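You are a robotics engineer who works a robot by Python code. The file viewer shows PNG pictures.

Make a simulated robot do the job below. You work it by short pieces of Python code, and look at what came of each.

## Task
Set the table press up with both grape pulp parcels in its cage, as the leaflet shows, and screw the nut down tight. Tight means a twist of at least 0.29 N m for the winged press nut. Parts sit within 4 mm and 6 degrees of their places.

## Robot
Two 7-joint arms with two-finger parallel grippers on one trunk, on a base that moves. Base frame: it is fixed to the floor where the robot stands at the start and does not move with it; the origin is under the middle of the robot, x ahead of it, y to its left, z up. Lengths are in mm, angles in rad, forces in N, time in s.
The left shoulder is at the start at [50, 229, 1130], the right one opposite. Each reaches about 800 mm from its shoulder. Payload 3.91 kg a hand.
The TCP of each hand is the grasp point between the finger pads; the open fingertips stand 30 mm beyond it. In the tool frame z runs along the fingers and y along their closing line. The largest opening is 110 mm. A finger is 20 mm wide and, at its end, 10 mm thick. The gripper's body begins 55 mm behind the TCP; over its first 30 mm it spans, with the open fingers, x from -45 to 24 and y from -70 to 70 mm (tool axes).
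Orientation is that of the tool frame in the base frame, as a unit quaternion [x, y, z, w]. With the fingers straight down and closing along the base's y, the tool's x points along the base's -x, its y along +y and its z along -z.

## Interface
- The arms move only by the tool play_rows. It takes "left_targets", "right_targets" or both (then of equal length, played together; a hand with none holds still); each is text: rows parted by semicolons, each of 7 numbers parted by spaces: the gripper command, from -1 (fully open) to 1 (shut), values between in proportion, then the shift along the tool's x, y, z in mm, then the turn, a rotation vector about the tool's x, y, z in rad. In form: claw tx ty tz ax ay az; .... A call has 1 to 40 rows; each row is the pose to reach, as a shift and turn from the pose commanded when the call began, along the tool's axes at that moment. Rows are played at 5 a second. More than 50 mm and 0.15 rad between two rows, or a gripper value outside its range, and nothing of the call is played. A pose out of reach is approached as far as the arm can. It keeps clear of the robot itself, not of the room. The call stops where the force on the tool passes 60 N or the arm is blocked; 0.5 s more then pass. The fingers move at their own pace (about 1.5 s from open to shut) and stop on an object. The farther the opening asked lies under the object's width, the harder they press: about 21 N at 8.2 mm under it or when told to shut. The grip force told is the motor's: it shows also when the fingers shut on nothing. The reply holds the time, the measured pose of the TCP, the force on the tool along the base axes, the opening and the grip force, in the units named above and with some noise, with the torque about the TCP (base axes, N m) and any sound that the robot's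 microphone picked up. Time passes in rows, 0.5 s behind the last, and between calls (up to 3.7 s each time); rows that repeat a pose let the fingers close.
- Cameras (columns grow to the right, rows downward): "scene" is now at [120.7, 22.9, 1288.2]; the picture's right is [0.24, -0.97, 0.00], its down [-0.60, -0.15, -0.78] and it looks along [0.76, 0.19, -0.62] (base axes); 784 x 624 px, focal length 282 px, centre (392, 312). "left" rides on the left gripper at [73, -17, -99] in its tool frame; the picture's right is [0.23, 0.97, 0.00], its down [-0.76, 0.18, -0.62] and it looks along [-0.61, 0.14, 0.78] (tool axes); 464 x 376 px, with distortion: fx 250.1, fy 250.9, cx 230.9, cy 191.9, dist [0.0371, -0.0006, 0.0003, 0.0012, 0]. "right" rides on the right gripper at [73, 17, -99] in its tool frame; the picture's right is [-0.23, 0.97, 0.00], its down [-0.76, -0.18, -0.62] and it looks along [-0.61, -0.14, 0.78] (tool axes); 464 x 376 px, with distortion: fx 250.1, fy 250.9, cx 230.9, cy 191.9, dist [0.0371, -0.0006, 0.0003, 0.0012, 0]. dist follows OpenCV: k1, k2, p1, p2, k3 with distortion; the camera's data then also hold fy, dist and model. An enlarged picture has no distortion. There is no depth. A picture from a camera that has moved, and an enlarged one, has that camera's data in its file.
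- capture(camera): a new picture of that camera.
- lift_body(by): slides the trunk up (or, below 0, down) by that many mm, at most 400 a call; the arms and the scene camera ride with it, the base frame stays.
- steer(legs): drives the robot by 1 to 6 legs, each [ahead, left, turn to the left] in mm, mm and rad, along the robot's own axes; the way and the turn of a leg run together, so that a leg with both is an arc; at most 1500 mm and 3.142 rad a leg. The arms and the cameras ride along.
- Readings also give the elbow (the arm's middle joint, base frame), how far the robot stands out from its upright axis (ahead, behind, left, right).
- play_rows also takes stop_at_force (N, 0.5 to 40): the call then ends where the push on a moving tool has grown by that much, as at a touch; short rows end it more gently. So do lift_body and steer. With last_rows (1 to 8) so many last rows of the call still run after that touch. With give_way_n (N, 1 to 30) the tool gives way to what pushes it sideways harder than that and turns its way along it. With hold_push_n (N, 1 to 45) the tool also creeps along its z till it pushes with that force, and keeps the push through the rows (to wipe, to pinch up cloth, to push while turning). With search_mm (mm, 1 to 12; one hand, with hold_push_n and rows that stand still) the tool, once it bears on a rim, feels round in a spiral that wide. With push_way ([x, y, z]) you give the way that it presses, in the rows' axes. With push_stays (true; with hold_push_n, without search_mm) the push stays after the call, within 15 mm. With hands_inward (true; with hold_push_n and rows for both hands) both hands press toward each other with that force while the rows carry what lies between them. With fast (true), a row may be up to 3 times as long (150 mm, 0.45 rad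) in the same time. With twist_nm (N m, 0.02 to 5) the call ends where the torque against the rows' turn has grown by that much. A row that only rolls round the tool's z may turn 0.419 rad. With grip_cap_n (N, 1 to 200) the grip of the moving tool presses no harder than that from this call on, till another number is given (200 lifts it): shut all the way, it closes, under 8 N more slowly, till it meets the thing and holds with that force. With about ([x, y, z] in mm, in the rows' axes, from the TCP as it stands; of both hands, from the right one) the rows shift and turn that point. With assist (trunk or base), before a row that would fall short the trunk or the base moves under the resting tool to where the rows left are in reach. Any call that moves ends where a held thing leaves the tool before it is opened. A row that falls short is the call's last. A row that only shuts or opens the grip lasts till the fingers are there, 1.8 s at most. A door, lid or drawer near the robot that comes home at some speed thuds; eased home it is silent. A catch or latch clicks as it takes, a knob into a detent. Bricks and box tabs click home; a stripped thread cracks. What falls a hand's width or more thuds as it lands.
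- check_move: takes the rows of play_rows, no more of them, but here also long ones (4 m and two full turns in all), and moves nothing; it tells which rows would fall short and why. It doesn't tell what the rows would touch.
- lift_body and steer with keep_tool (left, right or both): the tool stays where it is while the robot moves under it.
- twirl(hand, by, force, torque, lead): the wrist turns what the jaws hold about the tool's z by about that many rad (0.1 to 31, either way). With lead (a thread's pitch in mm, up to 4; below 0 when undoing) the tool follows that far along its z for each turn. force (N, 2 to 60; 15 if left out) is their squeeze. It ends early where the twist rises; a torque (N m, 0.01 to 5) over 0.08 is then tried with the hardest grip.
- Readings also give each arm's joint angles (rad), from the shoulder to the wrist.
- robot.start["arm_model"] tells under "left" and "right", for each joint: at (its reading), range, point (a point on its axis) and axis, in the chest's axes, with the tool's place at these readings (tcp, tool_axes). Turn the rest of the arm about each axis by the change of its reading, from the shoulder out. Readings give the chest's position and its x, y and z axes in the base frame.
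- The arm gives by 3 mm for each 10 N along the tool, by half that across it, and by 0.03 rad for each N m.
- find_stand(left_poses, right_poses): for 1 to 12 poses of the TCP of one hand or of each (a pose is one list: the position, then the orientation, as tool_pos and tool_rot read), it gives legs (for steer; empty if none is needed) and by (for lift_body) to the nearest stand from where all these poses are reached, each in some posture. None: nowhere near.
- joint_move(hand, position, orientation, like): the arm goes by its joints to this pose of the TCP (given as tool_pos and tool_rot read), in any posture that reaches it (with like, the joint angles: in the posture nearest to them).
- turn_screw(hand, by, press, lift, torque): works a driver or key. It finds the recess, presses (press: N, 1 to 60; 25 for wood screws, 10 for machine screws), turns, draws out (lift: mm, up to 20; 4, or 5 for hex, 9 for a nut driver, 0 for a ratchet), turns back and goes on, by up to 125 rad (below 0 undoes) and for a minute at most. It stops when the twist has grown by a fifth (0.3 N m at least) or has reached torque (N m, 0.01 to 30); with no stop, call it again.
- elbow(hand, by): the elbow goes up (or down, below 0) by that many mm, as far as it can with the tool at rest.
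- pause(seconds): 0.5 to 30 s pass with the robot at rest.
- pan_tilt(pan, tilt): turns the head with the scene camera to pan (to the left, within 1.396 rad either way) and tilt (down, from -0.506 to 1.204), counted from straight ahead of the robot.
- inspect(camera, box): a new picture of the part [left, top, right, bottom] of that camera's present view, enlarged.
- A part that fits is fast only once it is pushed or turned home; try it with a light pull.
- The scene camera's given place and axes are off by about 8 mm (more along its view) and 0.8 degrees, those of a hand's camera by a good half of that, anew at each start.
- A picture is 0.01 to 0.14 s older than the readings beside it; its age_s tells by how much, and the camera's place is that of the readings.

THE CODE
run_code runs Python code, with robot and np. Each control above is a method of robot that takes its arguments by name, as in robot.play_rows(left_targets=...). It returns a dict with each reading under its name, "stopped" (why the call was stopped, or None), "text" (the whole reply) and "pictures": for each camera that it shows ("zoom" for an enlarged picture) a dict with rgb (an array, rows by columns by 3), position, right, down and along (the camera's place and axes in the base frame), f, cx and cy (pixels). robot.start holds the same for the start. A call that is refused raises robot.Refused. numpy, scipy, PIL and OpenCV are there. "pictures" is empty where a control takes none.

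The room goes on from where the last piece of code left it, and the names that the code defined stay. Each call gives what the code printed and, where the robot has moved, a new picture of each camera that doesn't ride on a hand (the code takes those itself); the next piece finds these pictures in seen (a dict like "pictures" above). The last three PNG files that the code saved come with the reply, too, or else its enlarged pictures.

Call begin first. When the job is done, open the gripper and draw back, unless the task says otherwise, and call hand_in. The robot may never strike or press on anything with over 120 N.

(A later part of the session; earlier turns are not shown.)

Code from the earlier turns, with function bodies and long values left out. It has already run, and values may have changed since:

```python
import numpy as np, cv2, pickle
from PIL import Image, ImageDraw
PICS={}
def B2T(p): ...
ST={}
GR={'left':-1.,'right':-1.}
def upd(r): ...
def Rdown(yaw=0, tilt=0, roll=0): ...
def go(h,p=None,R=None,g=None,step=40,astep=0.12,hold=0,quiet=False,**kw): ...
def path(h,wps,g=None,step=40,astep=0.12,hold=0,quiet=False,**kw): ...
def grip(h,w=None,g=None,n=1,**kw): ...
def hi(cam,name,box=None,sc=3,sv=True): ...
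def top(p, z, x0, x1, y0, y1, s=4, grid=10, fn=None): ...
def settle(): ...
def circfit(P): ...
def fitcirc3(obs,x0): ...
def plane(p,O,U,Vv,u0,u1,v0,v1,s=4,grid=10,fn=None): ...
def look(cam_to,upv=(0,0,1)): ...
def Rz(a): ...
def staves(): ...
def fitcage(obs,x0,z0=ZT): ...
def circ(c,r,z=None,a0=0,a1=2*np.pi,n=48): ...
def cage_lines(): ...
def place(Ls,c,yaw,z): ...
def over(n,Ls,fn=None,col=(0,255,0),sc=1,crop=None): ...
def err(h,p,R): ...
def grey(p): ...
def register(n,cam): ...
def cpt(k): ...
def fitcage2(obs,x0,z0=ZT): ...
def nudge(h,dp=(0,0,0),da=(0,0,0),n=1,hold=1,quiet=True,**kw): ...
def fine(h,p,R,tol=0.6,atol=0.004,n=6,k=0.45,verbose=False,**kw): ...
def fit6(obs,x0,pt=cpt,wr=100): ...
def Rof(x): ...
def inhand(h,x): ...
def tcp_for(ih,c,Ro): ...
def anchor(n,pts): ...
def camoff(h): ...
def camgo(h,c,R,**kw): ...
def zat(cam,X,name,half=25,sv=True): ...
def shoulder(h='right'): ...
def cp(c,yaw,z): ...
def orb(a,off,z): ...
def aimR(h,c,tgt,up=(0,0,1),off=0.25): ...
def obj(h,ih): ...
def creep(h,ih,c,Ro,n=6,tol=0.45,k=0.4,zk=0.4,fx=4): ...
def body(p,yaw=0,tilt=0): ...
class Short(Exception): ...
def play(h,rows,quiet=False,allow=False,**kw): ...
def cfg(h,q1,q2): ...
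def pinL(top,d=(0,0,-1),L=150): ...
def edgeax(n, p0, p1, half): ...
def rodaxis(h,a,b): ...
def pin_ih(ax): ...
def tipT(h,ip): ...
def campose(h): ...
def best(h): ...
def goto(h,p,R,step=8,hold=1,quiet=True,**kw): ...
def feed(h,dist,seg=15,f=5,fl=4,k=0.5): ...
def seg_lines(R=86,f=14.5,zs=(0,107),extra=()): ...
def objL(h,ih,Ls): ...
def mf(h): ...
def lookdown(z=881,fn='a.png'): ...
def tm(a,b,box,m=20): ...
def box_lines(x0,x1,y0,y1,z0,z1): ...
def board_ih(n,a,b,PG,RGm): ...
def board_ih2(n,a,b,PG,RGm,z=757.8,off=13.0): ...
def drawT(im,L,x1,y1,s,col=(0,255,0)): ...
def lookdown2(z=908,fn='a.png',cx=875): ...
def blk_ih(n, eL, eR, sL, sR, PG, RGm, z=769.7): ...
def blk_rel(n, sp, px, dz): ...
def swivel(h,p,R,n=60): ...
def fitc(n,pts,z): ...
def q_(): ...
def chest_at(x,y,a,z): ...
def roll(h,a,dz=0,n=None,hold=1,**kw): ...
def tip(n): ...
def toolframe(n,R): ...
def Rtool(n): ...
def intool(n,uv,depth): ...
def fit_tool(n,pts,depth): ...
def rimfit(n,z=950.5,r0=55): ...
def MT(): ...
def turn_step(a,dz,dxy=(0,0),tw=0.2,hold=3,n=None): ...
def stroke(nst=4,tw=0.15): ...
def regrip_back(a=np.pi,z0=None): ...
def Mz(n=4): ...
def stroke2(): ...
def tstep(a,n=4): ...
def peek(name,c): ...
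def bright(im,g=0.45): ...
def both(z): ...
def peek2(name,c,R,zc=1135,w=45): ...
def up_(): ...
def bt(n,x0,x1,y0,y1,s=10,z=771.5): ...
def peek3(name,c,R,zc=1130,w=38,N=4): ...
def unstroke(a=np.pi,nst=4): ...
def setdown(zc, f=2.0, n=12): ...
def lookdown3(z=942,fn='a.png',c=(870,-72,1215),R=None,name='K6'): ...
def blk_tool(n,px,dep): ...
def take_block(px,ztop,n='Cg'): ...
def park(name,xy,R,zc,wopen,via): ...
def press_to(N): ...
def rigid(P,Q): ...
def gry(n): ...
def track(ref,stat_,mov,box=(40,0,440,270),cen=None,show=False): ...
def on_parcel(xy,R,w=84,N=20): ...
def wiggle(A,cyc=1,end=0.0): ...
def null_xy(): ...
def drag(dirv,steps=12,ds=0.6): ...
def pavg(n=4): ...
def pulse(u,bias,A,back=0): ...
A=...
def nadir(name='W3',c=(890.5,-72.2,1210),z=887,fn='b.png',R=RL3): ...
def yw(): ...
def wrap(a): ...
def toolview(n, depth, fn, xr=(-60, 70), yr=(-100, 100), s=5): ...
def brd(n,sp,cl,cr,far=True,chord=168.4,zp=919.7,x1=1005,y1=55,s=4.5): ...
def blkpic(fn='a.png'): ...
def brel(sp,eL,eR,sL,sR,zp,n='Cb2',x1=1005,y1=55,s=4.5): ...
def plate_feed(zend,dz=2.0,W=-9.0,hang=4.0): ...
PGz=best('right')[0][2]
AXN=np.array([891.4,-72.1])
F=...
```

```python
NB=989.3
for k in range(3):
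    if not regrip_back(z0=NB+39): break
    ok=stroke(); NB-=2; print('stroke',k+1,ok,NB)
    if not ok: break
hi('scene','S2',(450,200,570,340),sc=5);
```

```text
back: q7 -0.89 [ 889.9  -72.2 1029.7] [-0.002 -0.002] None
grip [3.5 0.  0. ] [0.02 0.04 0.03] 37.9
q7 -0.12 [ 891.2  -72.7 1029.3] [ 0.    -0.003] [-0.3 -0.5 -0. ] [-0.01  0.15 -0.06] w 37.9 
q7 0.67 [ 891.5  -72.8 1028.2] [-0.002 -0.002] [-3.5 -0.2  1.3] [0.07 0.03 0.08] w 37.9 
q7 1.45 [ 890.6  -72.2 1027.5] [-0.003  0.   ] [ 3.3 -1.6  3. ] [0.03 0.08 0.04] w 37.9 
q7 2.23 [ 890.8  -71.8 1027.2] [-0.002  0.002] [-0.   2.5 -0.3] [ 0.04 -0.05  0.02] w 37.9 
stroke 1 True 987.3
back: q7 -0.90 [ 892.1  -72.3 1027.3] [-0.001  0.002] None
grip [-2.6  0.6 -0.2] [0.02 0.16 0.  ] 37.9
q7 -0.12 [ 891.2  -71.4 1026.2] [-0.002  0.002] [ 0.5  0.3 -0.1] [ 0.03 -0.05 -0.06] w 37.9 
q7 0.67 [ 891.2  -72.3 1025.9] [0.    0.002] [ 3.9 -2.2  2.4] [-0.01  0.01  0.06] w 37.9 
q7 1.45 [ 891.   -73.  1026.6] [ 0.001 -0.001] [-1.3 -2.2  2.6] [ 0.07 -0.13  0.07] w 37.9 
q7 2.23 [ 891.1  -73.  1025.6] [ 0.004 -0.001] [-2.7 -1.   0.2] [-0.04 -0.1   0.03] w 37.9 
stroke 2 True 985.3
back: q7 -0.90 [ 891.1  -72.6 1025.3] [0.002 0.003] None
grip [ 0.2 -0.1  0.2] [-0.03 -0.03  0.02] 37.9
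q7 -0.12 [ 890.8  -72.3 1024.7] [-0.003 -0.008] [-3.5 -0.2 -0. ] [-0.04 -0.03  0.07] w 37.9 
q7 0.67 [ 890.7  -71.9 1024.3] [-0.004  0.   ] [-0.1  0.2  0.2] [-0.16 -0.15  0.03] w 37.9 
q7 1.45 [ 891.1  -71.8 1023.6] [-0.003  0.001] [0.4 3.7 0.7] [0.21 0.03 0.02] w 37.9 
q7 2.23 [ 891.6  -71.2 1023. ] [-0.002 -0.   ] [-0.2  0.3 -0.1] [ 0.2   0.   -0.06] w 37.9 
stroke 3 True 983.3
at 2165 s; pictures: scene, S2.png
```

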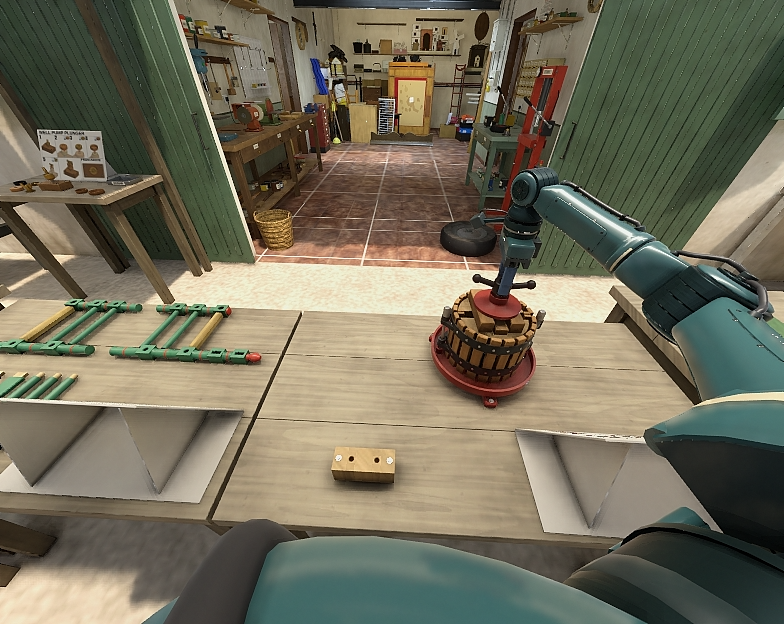

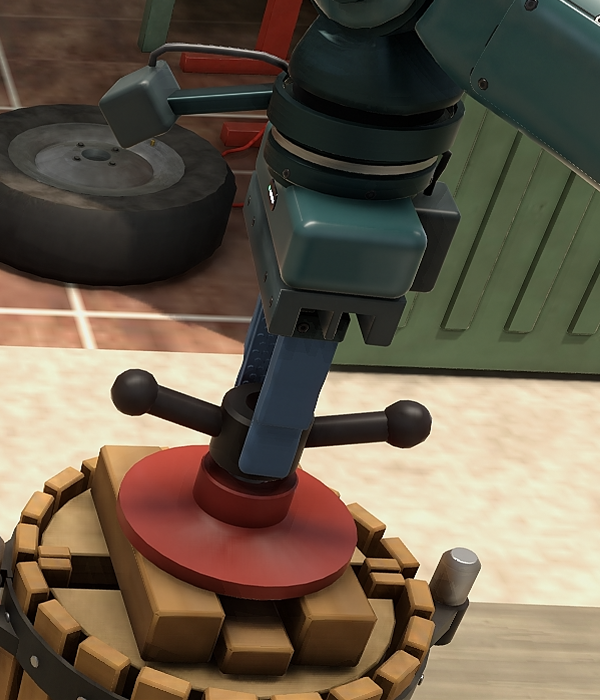

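```python
for k in range(3):
    if not regrip_back(z0=NB+39): break
    ok=stroke(); NB-=2; print('stroke',k+4,ok,NB)
    if not ok: break
hi('scene','S2',(450,200,570,340),sc=5)
```

```text
back: q7 -0.90 [ 891.2  -73.4 1021.9] [-0.002 -0.004] None
grip [-0.5 -0.1 -0.2] [-0.14  0.13  0.01] 37.7
q7 -0.11 [ 890.1  -71.6 1021.7] [-0.004 -0.001] [ 0.3 -2.3  0.3] [ 0.15 -0.06 -0.02] w 37.7 
q7 0.67 [ 889.   -72.5 1021.5] [-0.003  0.002] [-0.7  1.4  1.6] [0.02 0.04 0.01] w 37.7 
q7 1.46 [ 890.2  -71.  1021.5] [0.    0.004] [0.4 2.9 0. ] [0.05 0.02 0.05] w 37.7 
q7 2.23 [ 891.3  -71.4 1020.9] [0.001 0.003] [ 3.7  2.6 -0.1] [-0.07  0.08  0.03] w 37.7 
stroke 4 True 981.3
back: q7 -0.89 [ 888.5  -72.3 1020.4] [-0. -0.] None
grip [ 5.8 -0.1  0.1] [-0.03  0.12  0.05] 38.0
q7 -0.11 [ 890.6  -71.9 1018.7] [ 0.001 -0.002] [ 3.7 -0.1  2.1] [-0.04  0.06  0.08] w 38.0 
q7 0.67 [ 891.6  -72.7 1019.2] [-0.    -0.002] [0.9 0.  0.8] [-0.01  0.   -0.07] w 38.0 
q7 1.45 [ 891.4  -72.5 1018.4] [-0.001 -0.001] [ 0.1 -3.   0.1] [ 0.02 -0.09  0.03] w 38.0 
q7 2.23 [ 892.   -72.  1017.6] [-0.002  0.001] [-0.1 -0.1 -0.3] [ 0.03  0.03 -0.01] w 38.0 
stroke 5 True 979.3
back: q7 -0.90 [ 892.   -74.  1018.6] [-0.002  0.003] None
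grip [-2.7  0.1  0. ] [ 0.01  0.14 -0.01] 37.8
q7 -0.11 [ 889.1  -72.  1017.9] [-0.002  0.003] [-0.7 -0.4  0.1] [-0.02  0.05 -0.02] w 37.8 
q7 0.67 [ 889.1  -72.2 1017.5] [0.    0.002] [-2.5  1.9  0.3] [-0.01  0.    0.04] w 37.8 
q7 1.45 [ 889.9  -71.1 1017.4] [0.001 0.001] [-0.3  4.5  0.2] [-0.07  0.02  0.06] w 37.8 
q7 2.23 [ 891.1  -70.9 1016.7] [ 0.002 -0.001] [3.6 4.5 0.3] [-0.11 -0.01  0.01] w 37.8 
stroke 6 True 977.3
at 2216 s; pictures: scene, S2.png
```

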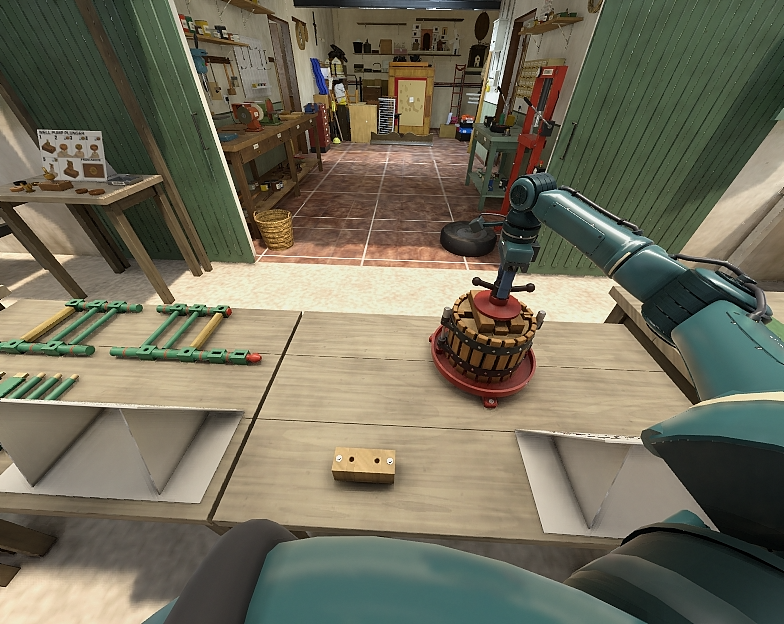

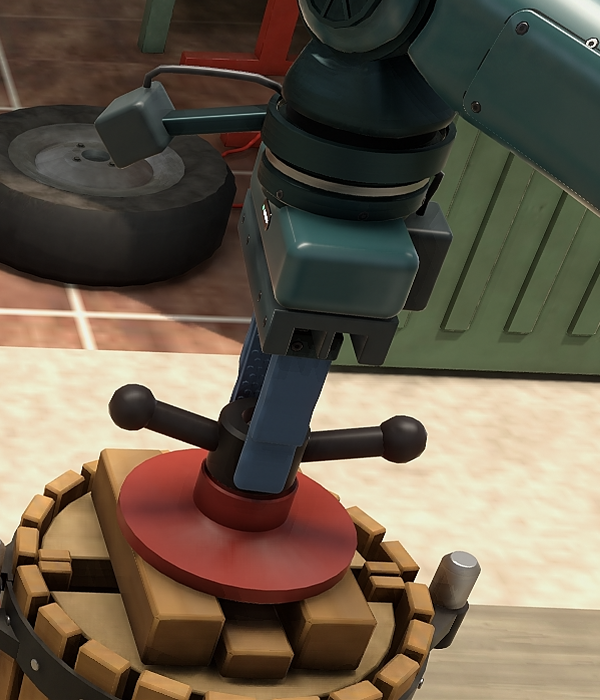

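```python
if regrip_back(z0=NB+39): print(stroke2())
print(Mz(3))
```

```text
back: q7 -0.90 [ 890.6  -72.5 1015.4] [-0.005 -0.001] None
grip [3.2 0.1 0.3] [-0.01  0.03  0.02] 38.0
q7 -0.51 [ 891.   -72.5 1015.8] [-0.003  0.001] [-3.5  0.1  0.2] [ 0.04 -0.06  0.05] w 38.0 
q7 -0.12 [ 890.6  -72.6 1015. ] [-0.004  0.002] [-0.8  2.5 -0. ] [-0.02 -0.14  0.02] w 38.0 
q7 0.27 [ 891.1  -72.2 1015.4] [-0.002  0.002] [-0.8 -0.1 -0.2] [-0.02 -0.03 -0.02] w 38.0 
q7 0.67 [ 890.7  -72.2 1015. ] [-0.     0.002] [2.4 0.4 0. ] [ 0.01 -0.02  0.02] w 38.0 
right t 2234.7 p [ 891.1  -71.7 1015.3] z [-0.001  0.002 -1.   ] yaw -0.393 w 38.0 gf 20.8 F [-0.5  1.  -0.8] M [ 0.01 -0.06 -0.21] stop: stopped in row 5 (right hand): the torque grew by the amount asked; the commanded pose is now the measured one
  >> stopped in row 5 (right hand): the torque grew by the amount asked; the commanded pose is now the measured one
q7 0.92 [ 890.6  -72.2 1015.1] [-0.001  0.001] [-0.5  1.  -0.8] [ 0.01 -0.06 -0.21] w 38.0 STOP
False
(np.float64(-0.193), array([-0.22, -0.17, -0.19]))
at 2236 s; pictures: scene
```

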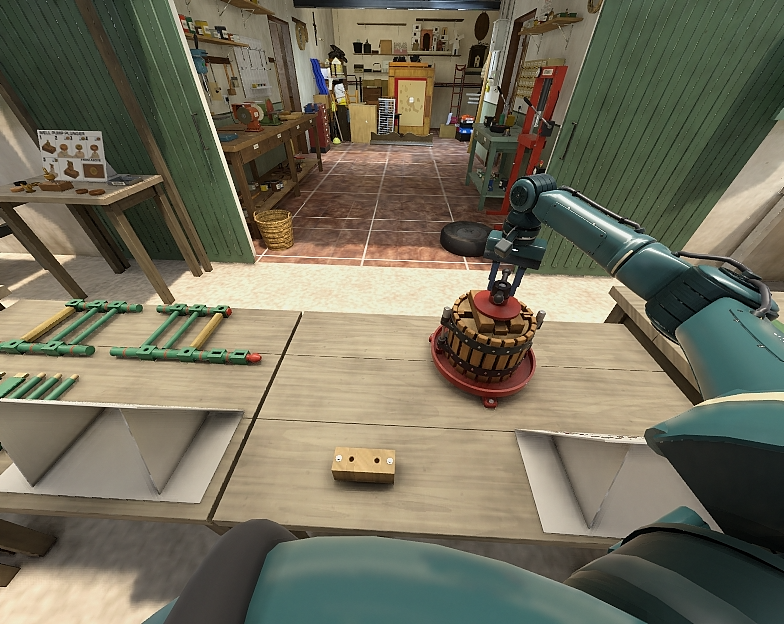

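```python
TL=[]
def tgo(a,n):
    rows=[[GR['right'],0,0,a*0.64*(i+1)/n,0,0,a*(i+1)/n] for i in range(n)]
    r=play('right',rows+[rows[-1]]*1,True); m0=MT()[2]
    m,v=Mz(2); print('q7 %.3f'%ST['right_joint angles'][6],'Mz',m0,m,v,B2T(ST['right_ft_force']).round(1),ST['right_grip_width'],r['stopped'],[l for l in r['text'].split('\n') if 'sound' in l or 'heard' in l]); return m
m=tgo(0.15,5)
for i in range(5):
    if m>0.42 or ST['right_joint angles'][6]>1.42: break
    m=tgo(0.1 if m<0.36 else 0.06,4)
```

```text
q7 1.047 Mz 0.31 0.27 [0.28 0.26] [ 0.2 -0.4 -0.3] 38.0 None []
q7 1.145 Mz 0.4 0.355 [0.37 0.34] [ 3.3 -0.  -0.1] 38.0 None []
q7 1.243 Mz 0.54 0.455 [0.47 0.44] [ 4.2 -0.1  2. ] 38.0 None []
at 2243 s; pictures: scene
```

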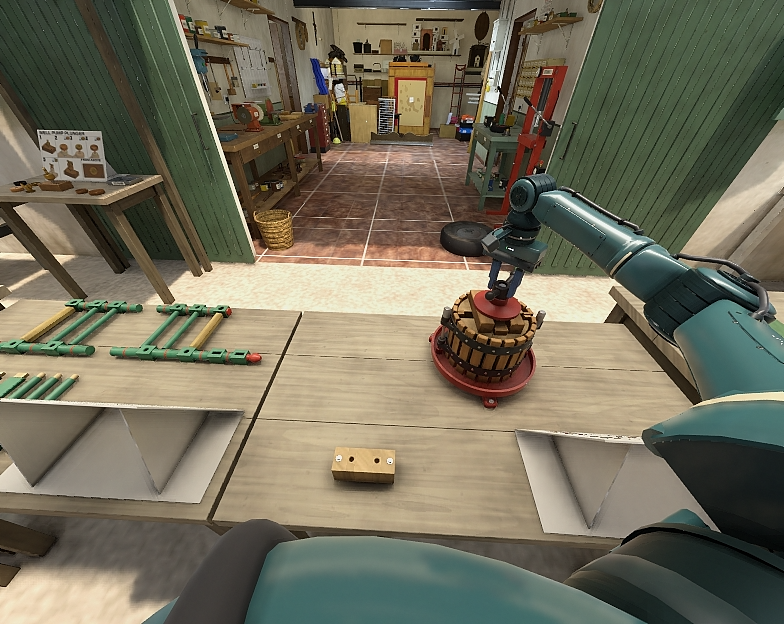

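```python
hi('right','Cb3',(60,0,464,300),sc=3,sv=False); toolview('Cb3',1015.2-1002.7,'a.png',xr=(-80,80),yr=(-60,60),s=5); YN=yw(); print('hand yaw',YN,np.degrees(YN))
grip('right',44,n=2,quiet=True); grip('right',60,n=2,quiet=True)
nudge('right',[0,0,30],n=4,hold=0); nudge('right',[0,0,55],n=3,hold=0)
go('right',[850,-72,1130],Rdown(1.2,0),quiet=True)
nadir('W7',c=(890.5,-72.2,1275),z=939.5)
```

```text
hand yaw -0.7183170666128657 -41.15653626913482
[ 891.3  -71.2 1274.2] [ 850.2  -47.6 1160.2]
at 2255 s; pictures: scene, a.png, b.png
```

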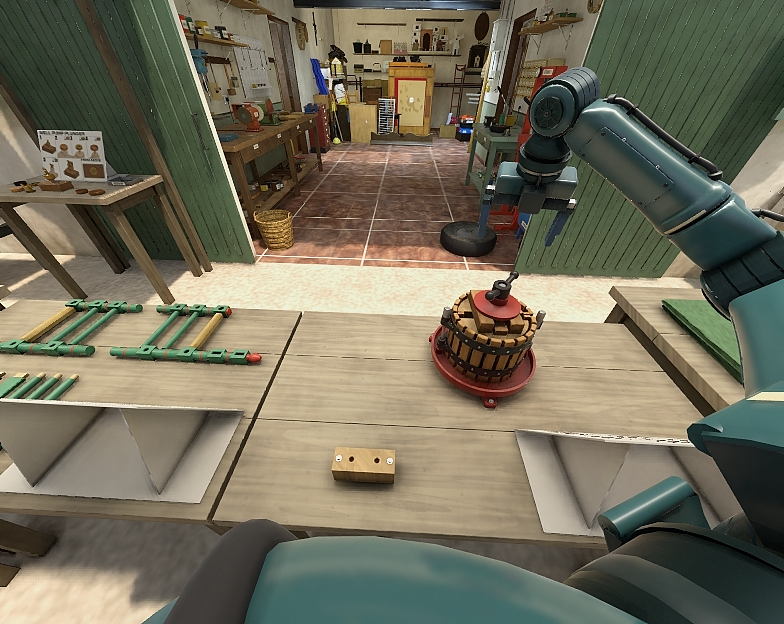

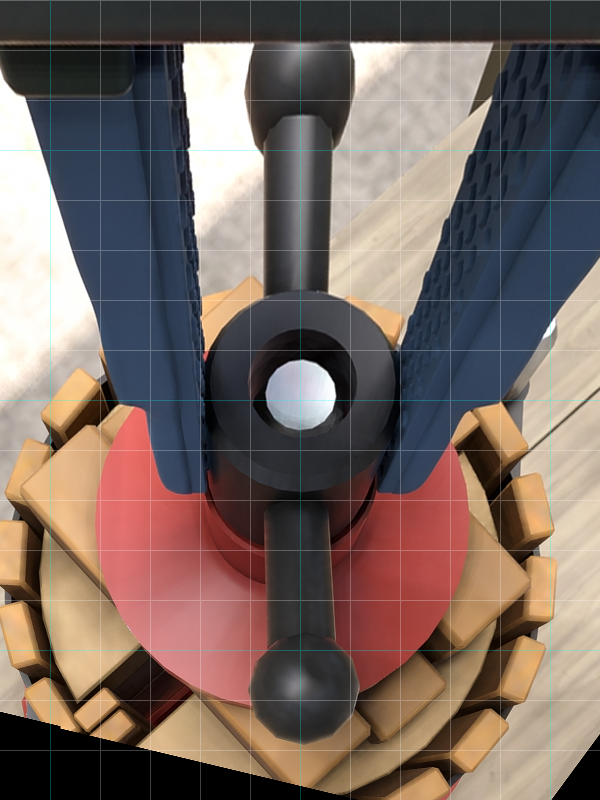

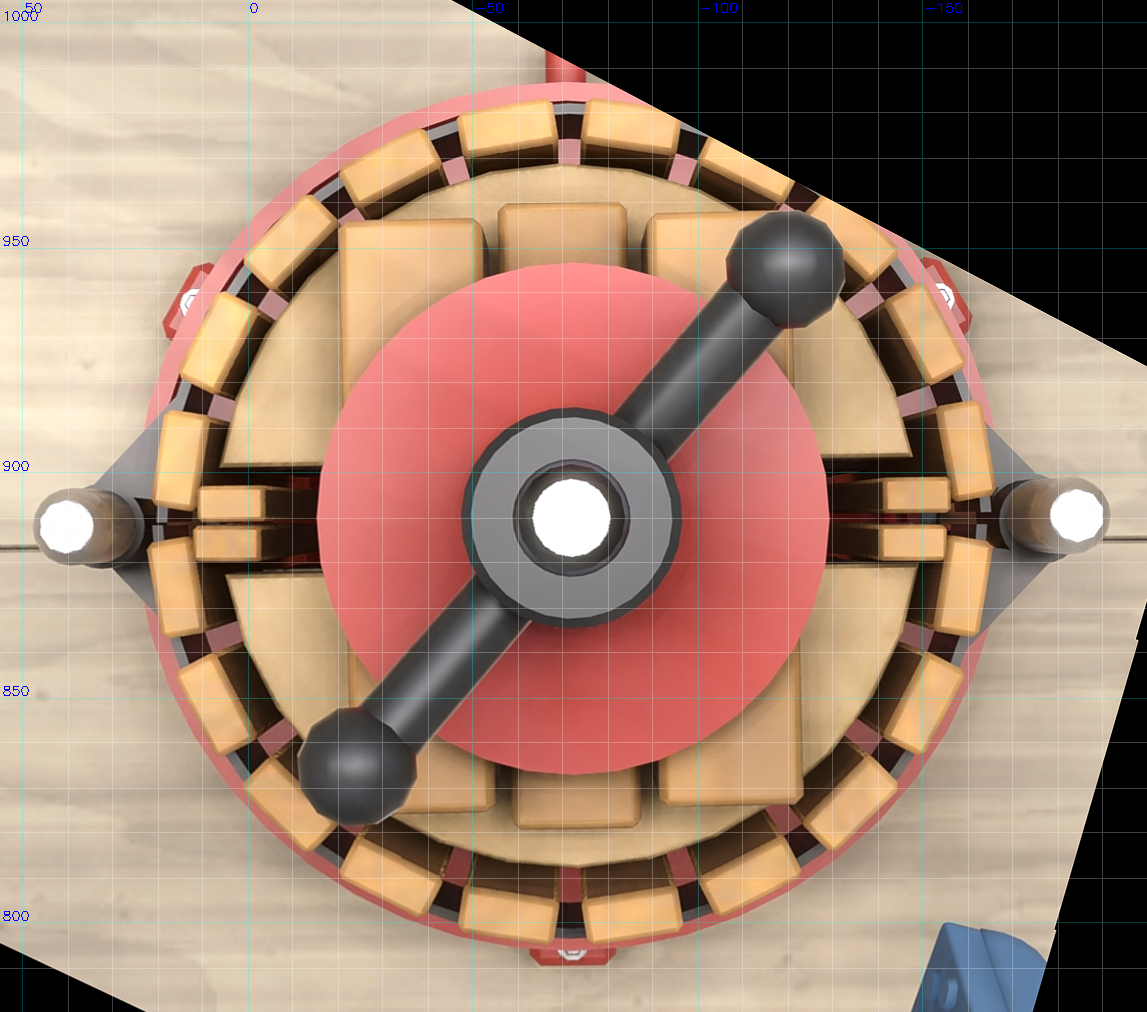

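```python
path('right',[([760,-60,1170],Rdown(1.4,0)),([640,-60,1180],Rdown(0,0.5))],step=30,hold=2,quiet=True); q_()
go('right',[640,-72,1040],Rdown(0,0.55),step=20,hold=3,quiet=True,stop_at_force=5) if False else None
hi('scene','S3',(415,255,560,415),sc=6)
print([k for k in PICS])
```

```text
[ 1.67  1.59 -0.98  2.5   1.63 -1.84  1.26] [ 494. -330. 1224.]
['s0', 'sl', 'sr', 's1', 'l0', 'r0', 'sd', 'l1', 'l2', 's2', 'r1', 'r2', 'r2z', 'r3', 'rc0', 'rc1', 'rc2', 'rc3', 'rc4', 'rc5', 'rc6', 'rc7', 'rc8', 'lc0', 'lc1', 'lc2', 'lc3', 'lc4', 'lc5', 'lc6', 'lc7', 'lc8', 's3', 'lc9', 'lc10', 'lc11', 'lc12', 'lc13', 'lc14', 'lc15', 'lc16', 'lc17', 's4', 'A1', 'A2', 'A3', 'B1', 'B2', 'P1', 'P2', 'P3', 'Q1', 'g0', 'g1', 'g2', 'H1', 'H2', 'H3', 'a', 'A4', 's5', 'A5', 'r5', 'A6', 'A7', 'A8', 'D1', 'D2', 'E1', '_t', 'E2', 'B3', 'B4', 'F1', 'F2', 'F3', 'G1', 'G2', 'G3', 'K1', 'K2', 'K3', 'K4', 'K5', 'K6', 'K7', 'K8', 'T0', 'T1', 'L1', 'L2', 'L3', 'L4', 'B2a', 'B2b', 'B2c', 'B2d', 'B2e', 'B2f', 'S1', 'B2g', 'B2h', 'B2i', 'B2j', 'Ba', 'Bb', 'Bc', 'Bd', 'Be', 'Bf', 'Bg', 'Bh', 'Ca', 'Cb', 'Cc', 'Ce', 'Cf', 'Cg', 'Ch', 'Pa', 'Pb', 'Pc', 'Pd', 'Pe', 'Pf', 'b', 'N0', 'Sp1', 'S2', 'Sp2', 'Sp3', 'Na', 'Nb', 'Nc', 'Nd', 'Ne', 'Nf', 'Ng', 'Nh', 'S3', 'Ni', 'Nj', 'K9', 'GL_', 'GL', 'GR_', 'GR', 'NL_', 'NL', 'FL_', 'FL', 'FR_', 'FR', 'NR_', 'NR', 'R2_', 'R2', 'L2_', 'Nk', 'Pg', 'Ph', 'Pi', 'pk_blockL', 'pk_blockR', 'pk_board1', 'pk_board2', 'W0', 'D0', 'Dc', 'W1', 'W2', 'V1', 'W3', 'V2', 'V3', 'W4', 'Cb2', 'W5', 'W6', 'Cb3', 'W7']
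at 2261 s; pictures: scene, S3.png
```

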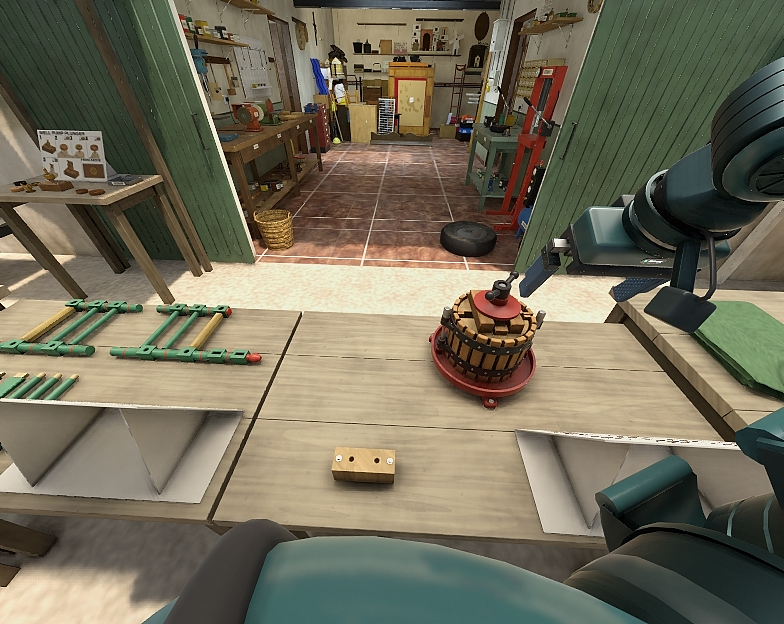

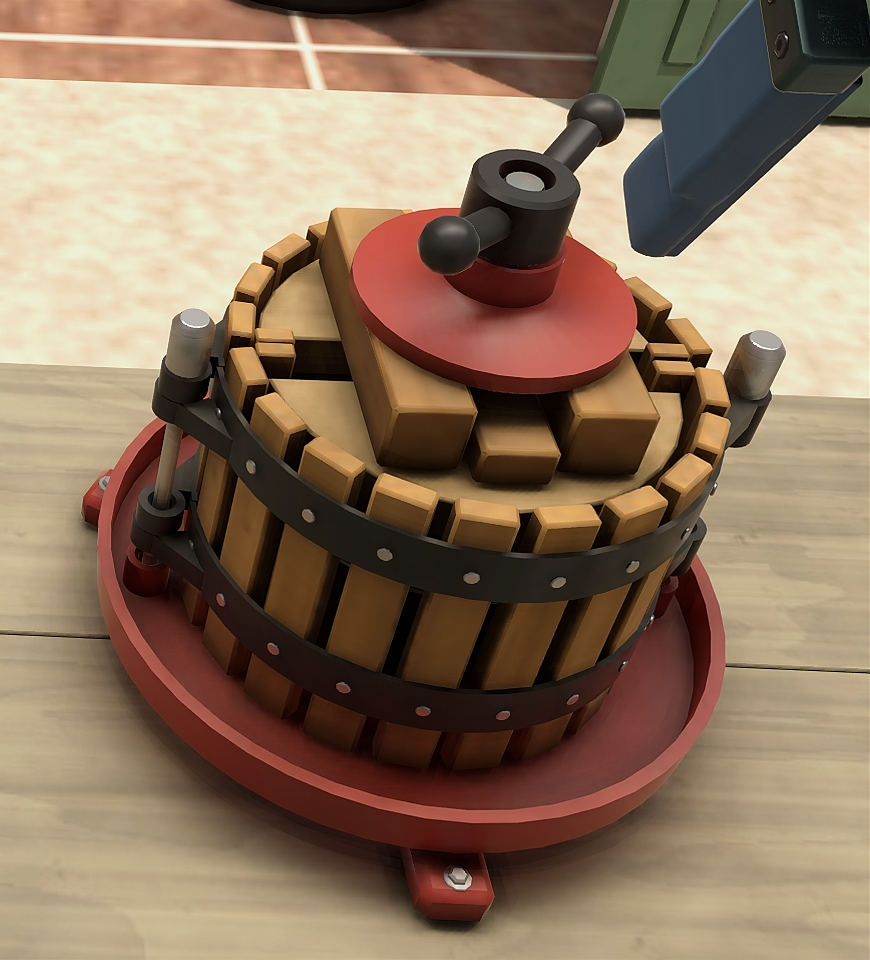

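```python
go('right',[600,-90,1185],Rdown(0,0.5),g=-1,step=20,hold=2,quiet=True)
A=hi('scene','S4',(455,260,545,345),sc=6,sv=False)['rgb'].astype(float)
upd(robot.pause(seconds=20))
B=hi('scene','S5',(455,260,545,345),sc=6,sv=False)['rgb'].astype(float)
Image.fromarray(np.hstack([A,B,np.clip(np.abs(A-B)*4,0,255)]).astype(np.uint8)).save('a.png')
print(best('right')[0].round(),ST['right_grip_width'],best('left')[0].round(),ST['left_grip_width'],B2T(ST['right_ft_force']).round(1),B2T(ST['left_ft_force']).round(1))
```

```text
>> right hand out of reach, approached as far as the arm can: row 1 (row 1: joint 4 at its end (1 is at the shoulder); short by 6.0 mm and 0.0 rad)
right t 2261.8 p [ 631.9  -65.8 1181.7] z [ 0.475 -0.002 -0.88 ] yaw -0.003 w 109.2 gf 0.0 F [-0.2 -0.8  0.1] M [-0.01  0.01  0.02] stop: None
Traceback (most recent call last):
  File "code293", line 1, in <module>
    go('right',[600,-90,1185],Rdown(0,0.5),g=-1,step=20,hold=2,quiet=True)
    ~~^^^^^^^^^^^^^^^^^^^^^^^^^^^^^^^^^^^^^^^^^^^^^^^^^^^^^^^^^^^^^^^^^^^^
  File "code5", line 50, in go
    return path(h,[(p,R)],g,step,astep,hold,quiet,**kw)
  File "code5", line 54, in path
    return play(h,rows,quiet,**kw)
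  File "code72", line 7, in play
    stat(h); raise Short(h)
             ^^^^^^^^^^^^^^
Short: right
at 2262 s; pictures: scene
```

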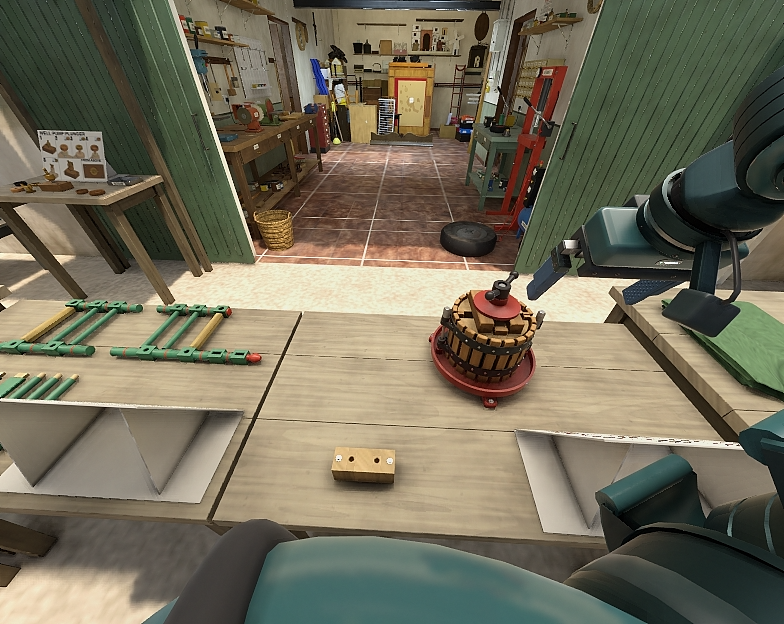

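```python
A=hi('scene','S4',(445,260,535,350),sc=5,sv=False)['rgb'].astype(float)
upd(robot.pause(seconds=20))
B=hi('scene','S5',(445,260,535,350),sc=5,sv=False)['rgb'].astype(float)
Image.fromarray(np.hstack([A,B,np.clip(np.abs(A-B)*4,0,255)]).astype(np.uint8)).save('a.png')
print(best('right')[0].round(),ST['right_grip_width'],best('left')[0].round(),ST['left_grip_width'],B2T(ST['right_ft_force']).round(1),B2T(ST['left_ft_force']).round(1))
```

```text
[ 631.  -67. 1182.] 109.2 [ 435.  590. 1161.] 109.9 [ 0.6 -0.3 -0.4] [-1.   0.6  0. ]
at 2282 s; pictures: scene, a.png
```

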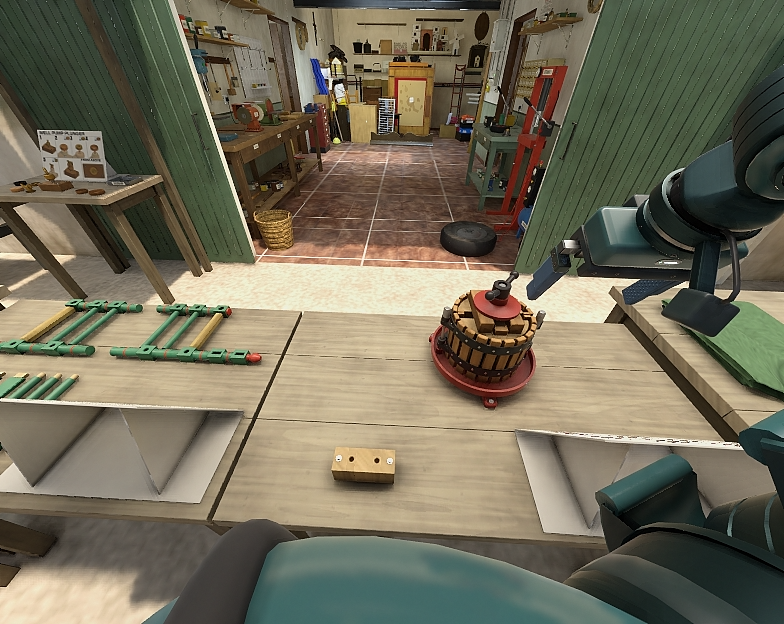

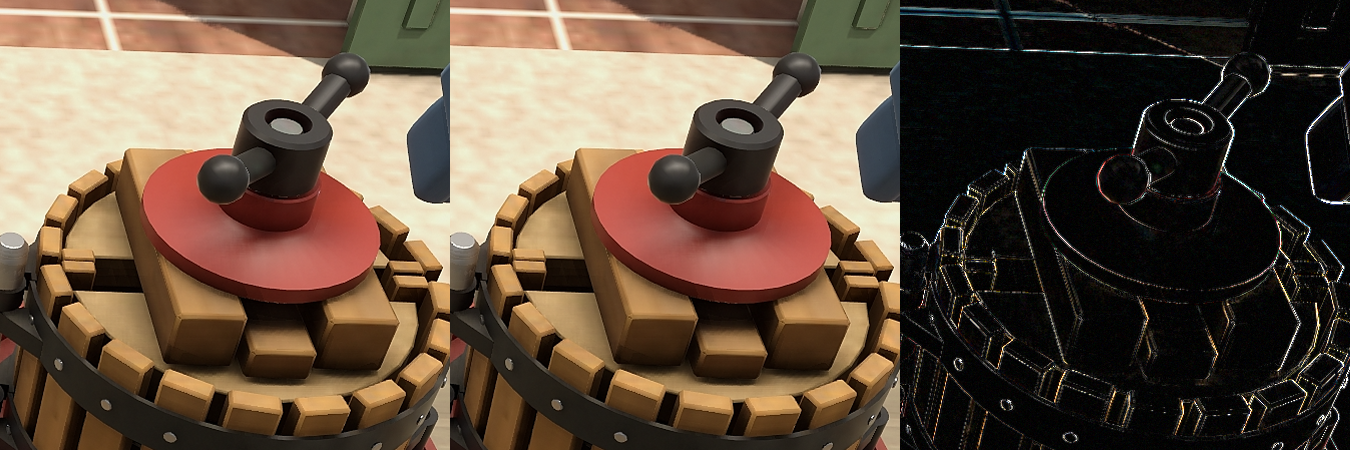

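```python
path('right',[([700,-60,1180],Rdown(0,0.3)),([790,-60,1170],Rdown(1.4,0))],step=30,hold=1,quiet=True)
nadir('W8',c=(890.5,-72.2,1275),z=939.5)
def wing(n):
    im=top(n,939.5,780,1005,-200,55,s=4.5,grid=0); g=im.astype(float).max(2); out=[]
    for c in ((786,269),(357,766)):
        c=np.array(c,float)
        for it in range(3):
            pts=[]; base_=np.arctan2(c[1]-517,c[0]-572)
            for a in base_+np.linspace(-2.0,2.0,60):
                rr=np.arange(35,80,0.25); v=cv2.remap(g.astype(np.float32),(c[0]+rr*np.cos(a)).astype(np.float32)[None],(c[1]+rr*np.sin(a)).astype(np.float32)[None],cv2.INTER_LINEAR)[0]
                k=np.argmax(np.diff(np.convolve(v,np.ones(5)/5,'valid'))); r=rr[k+2]; pts.append(c+r*np.array([np.cos(a),np.sin(a)]))
            P=np.array(pts); r=np.linalg.norm(P-c,axis=1); P=P[np.abs(r-np.median(r))<(10 if it==0 else 4)]
            c=np.linalg.lstsq(np.c_[2*P,np.ones(len(P))],(P**2).sum(1),rcond=None)[0][:2]
        out.append(c)
    d=out[0]-out[1]; return np.round(out,1),round(float(np.degrees(np.arctan2(d[0],-d[1]))),2)
print(wing('W7'),wing('W8'))
```

```text
[ 891.4  -72.7 1274.1] [ 849.6  -48.7 1159.7]
(array([[785.8, 269.3],
       [356. , 766.4]]), 40.85) (array([[785.5, 268.9],
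       [356.2, 766.5]]), 40.78)
at 2289 s; pictures: scene, b.png
```

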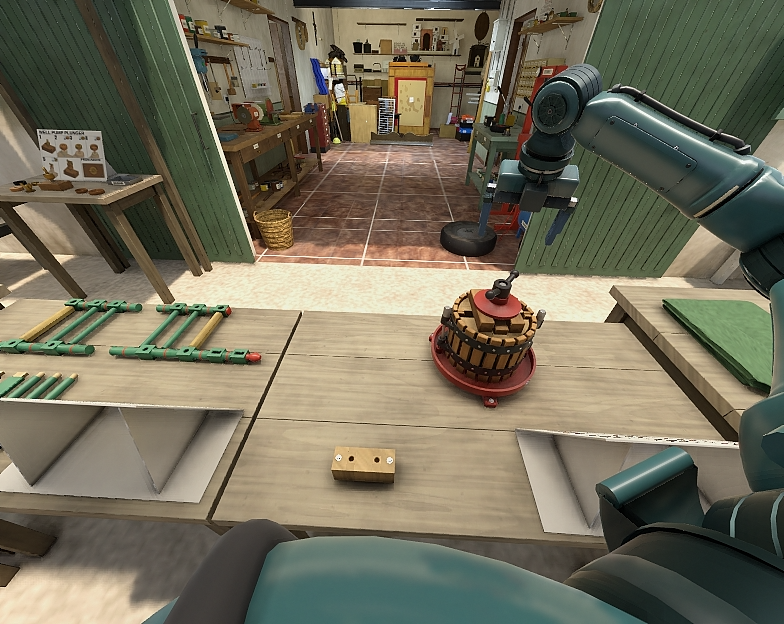

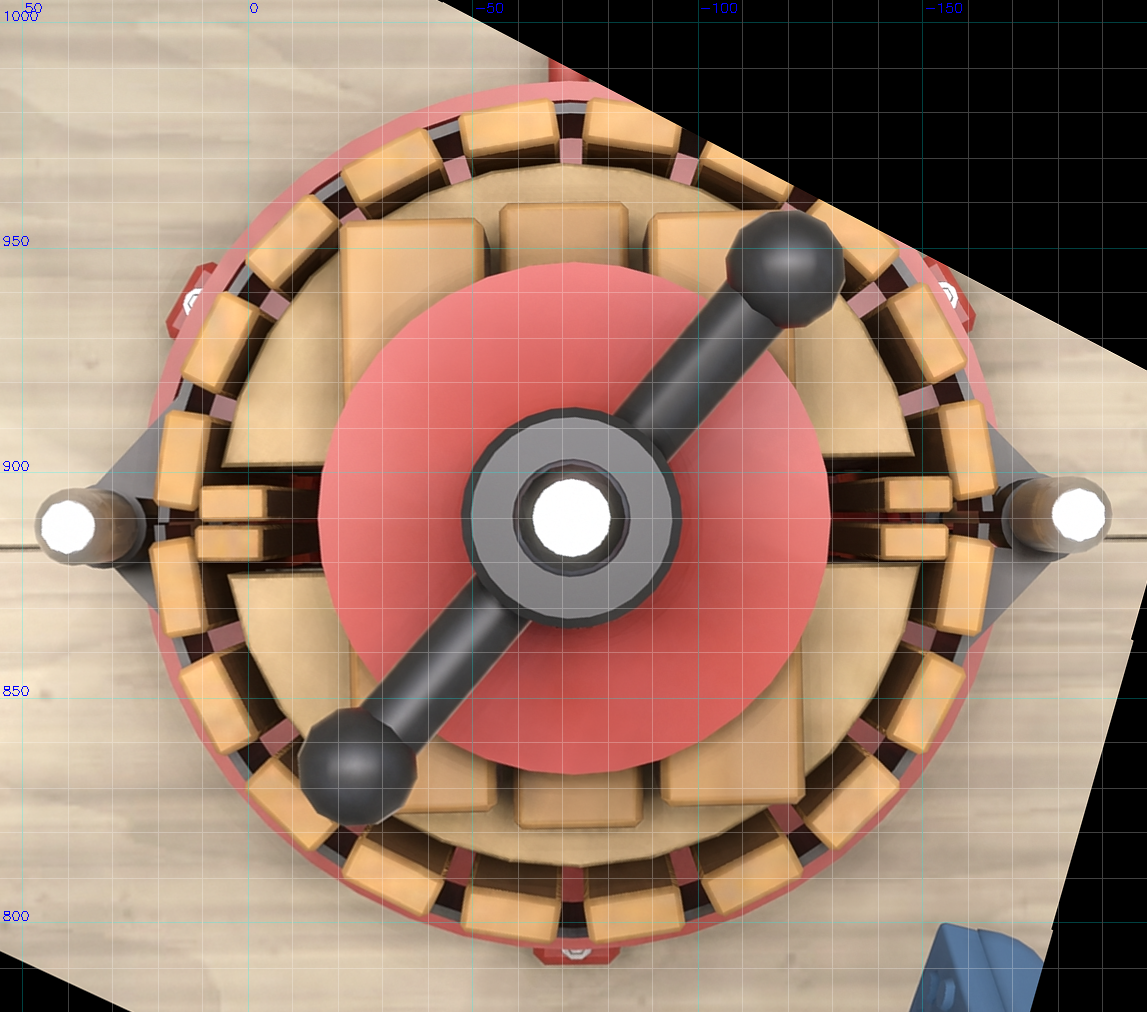

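```python
path('right',[([760,-60,1175],Rdown(1.4,0)),([660,-60,1180],Rdown(0,0.4))],g=-1,step=30,hold=3,quiet=True)
print(best('right')[0].round(),ST['right_grip_width'],best('left')[0].round(),ST['left_grip_width'])
```

```text
[ 659.  -62. 1180.] 109.2 [ 434.  590. 1161.] 109.9
at 2295 s; pictures: scene
```

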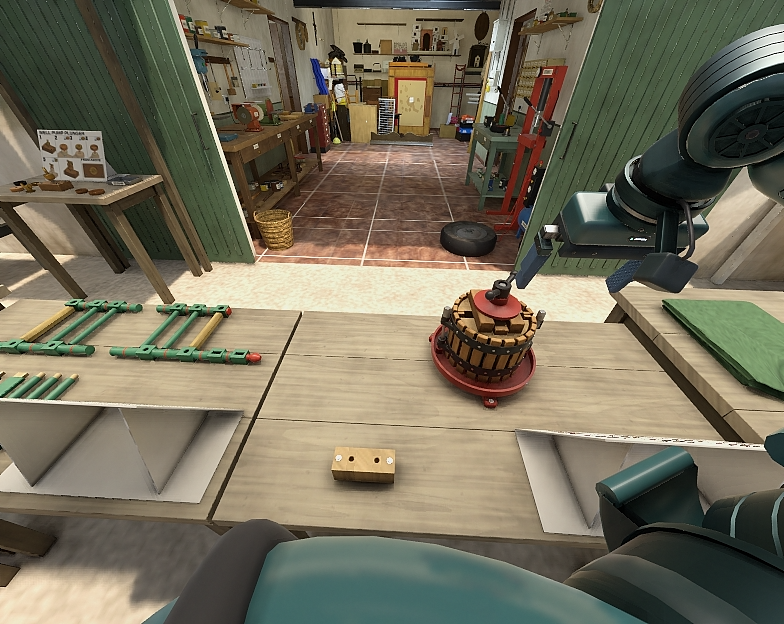

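Request:
hand_in()

```text
Handed in.
```

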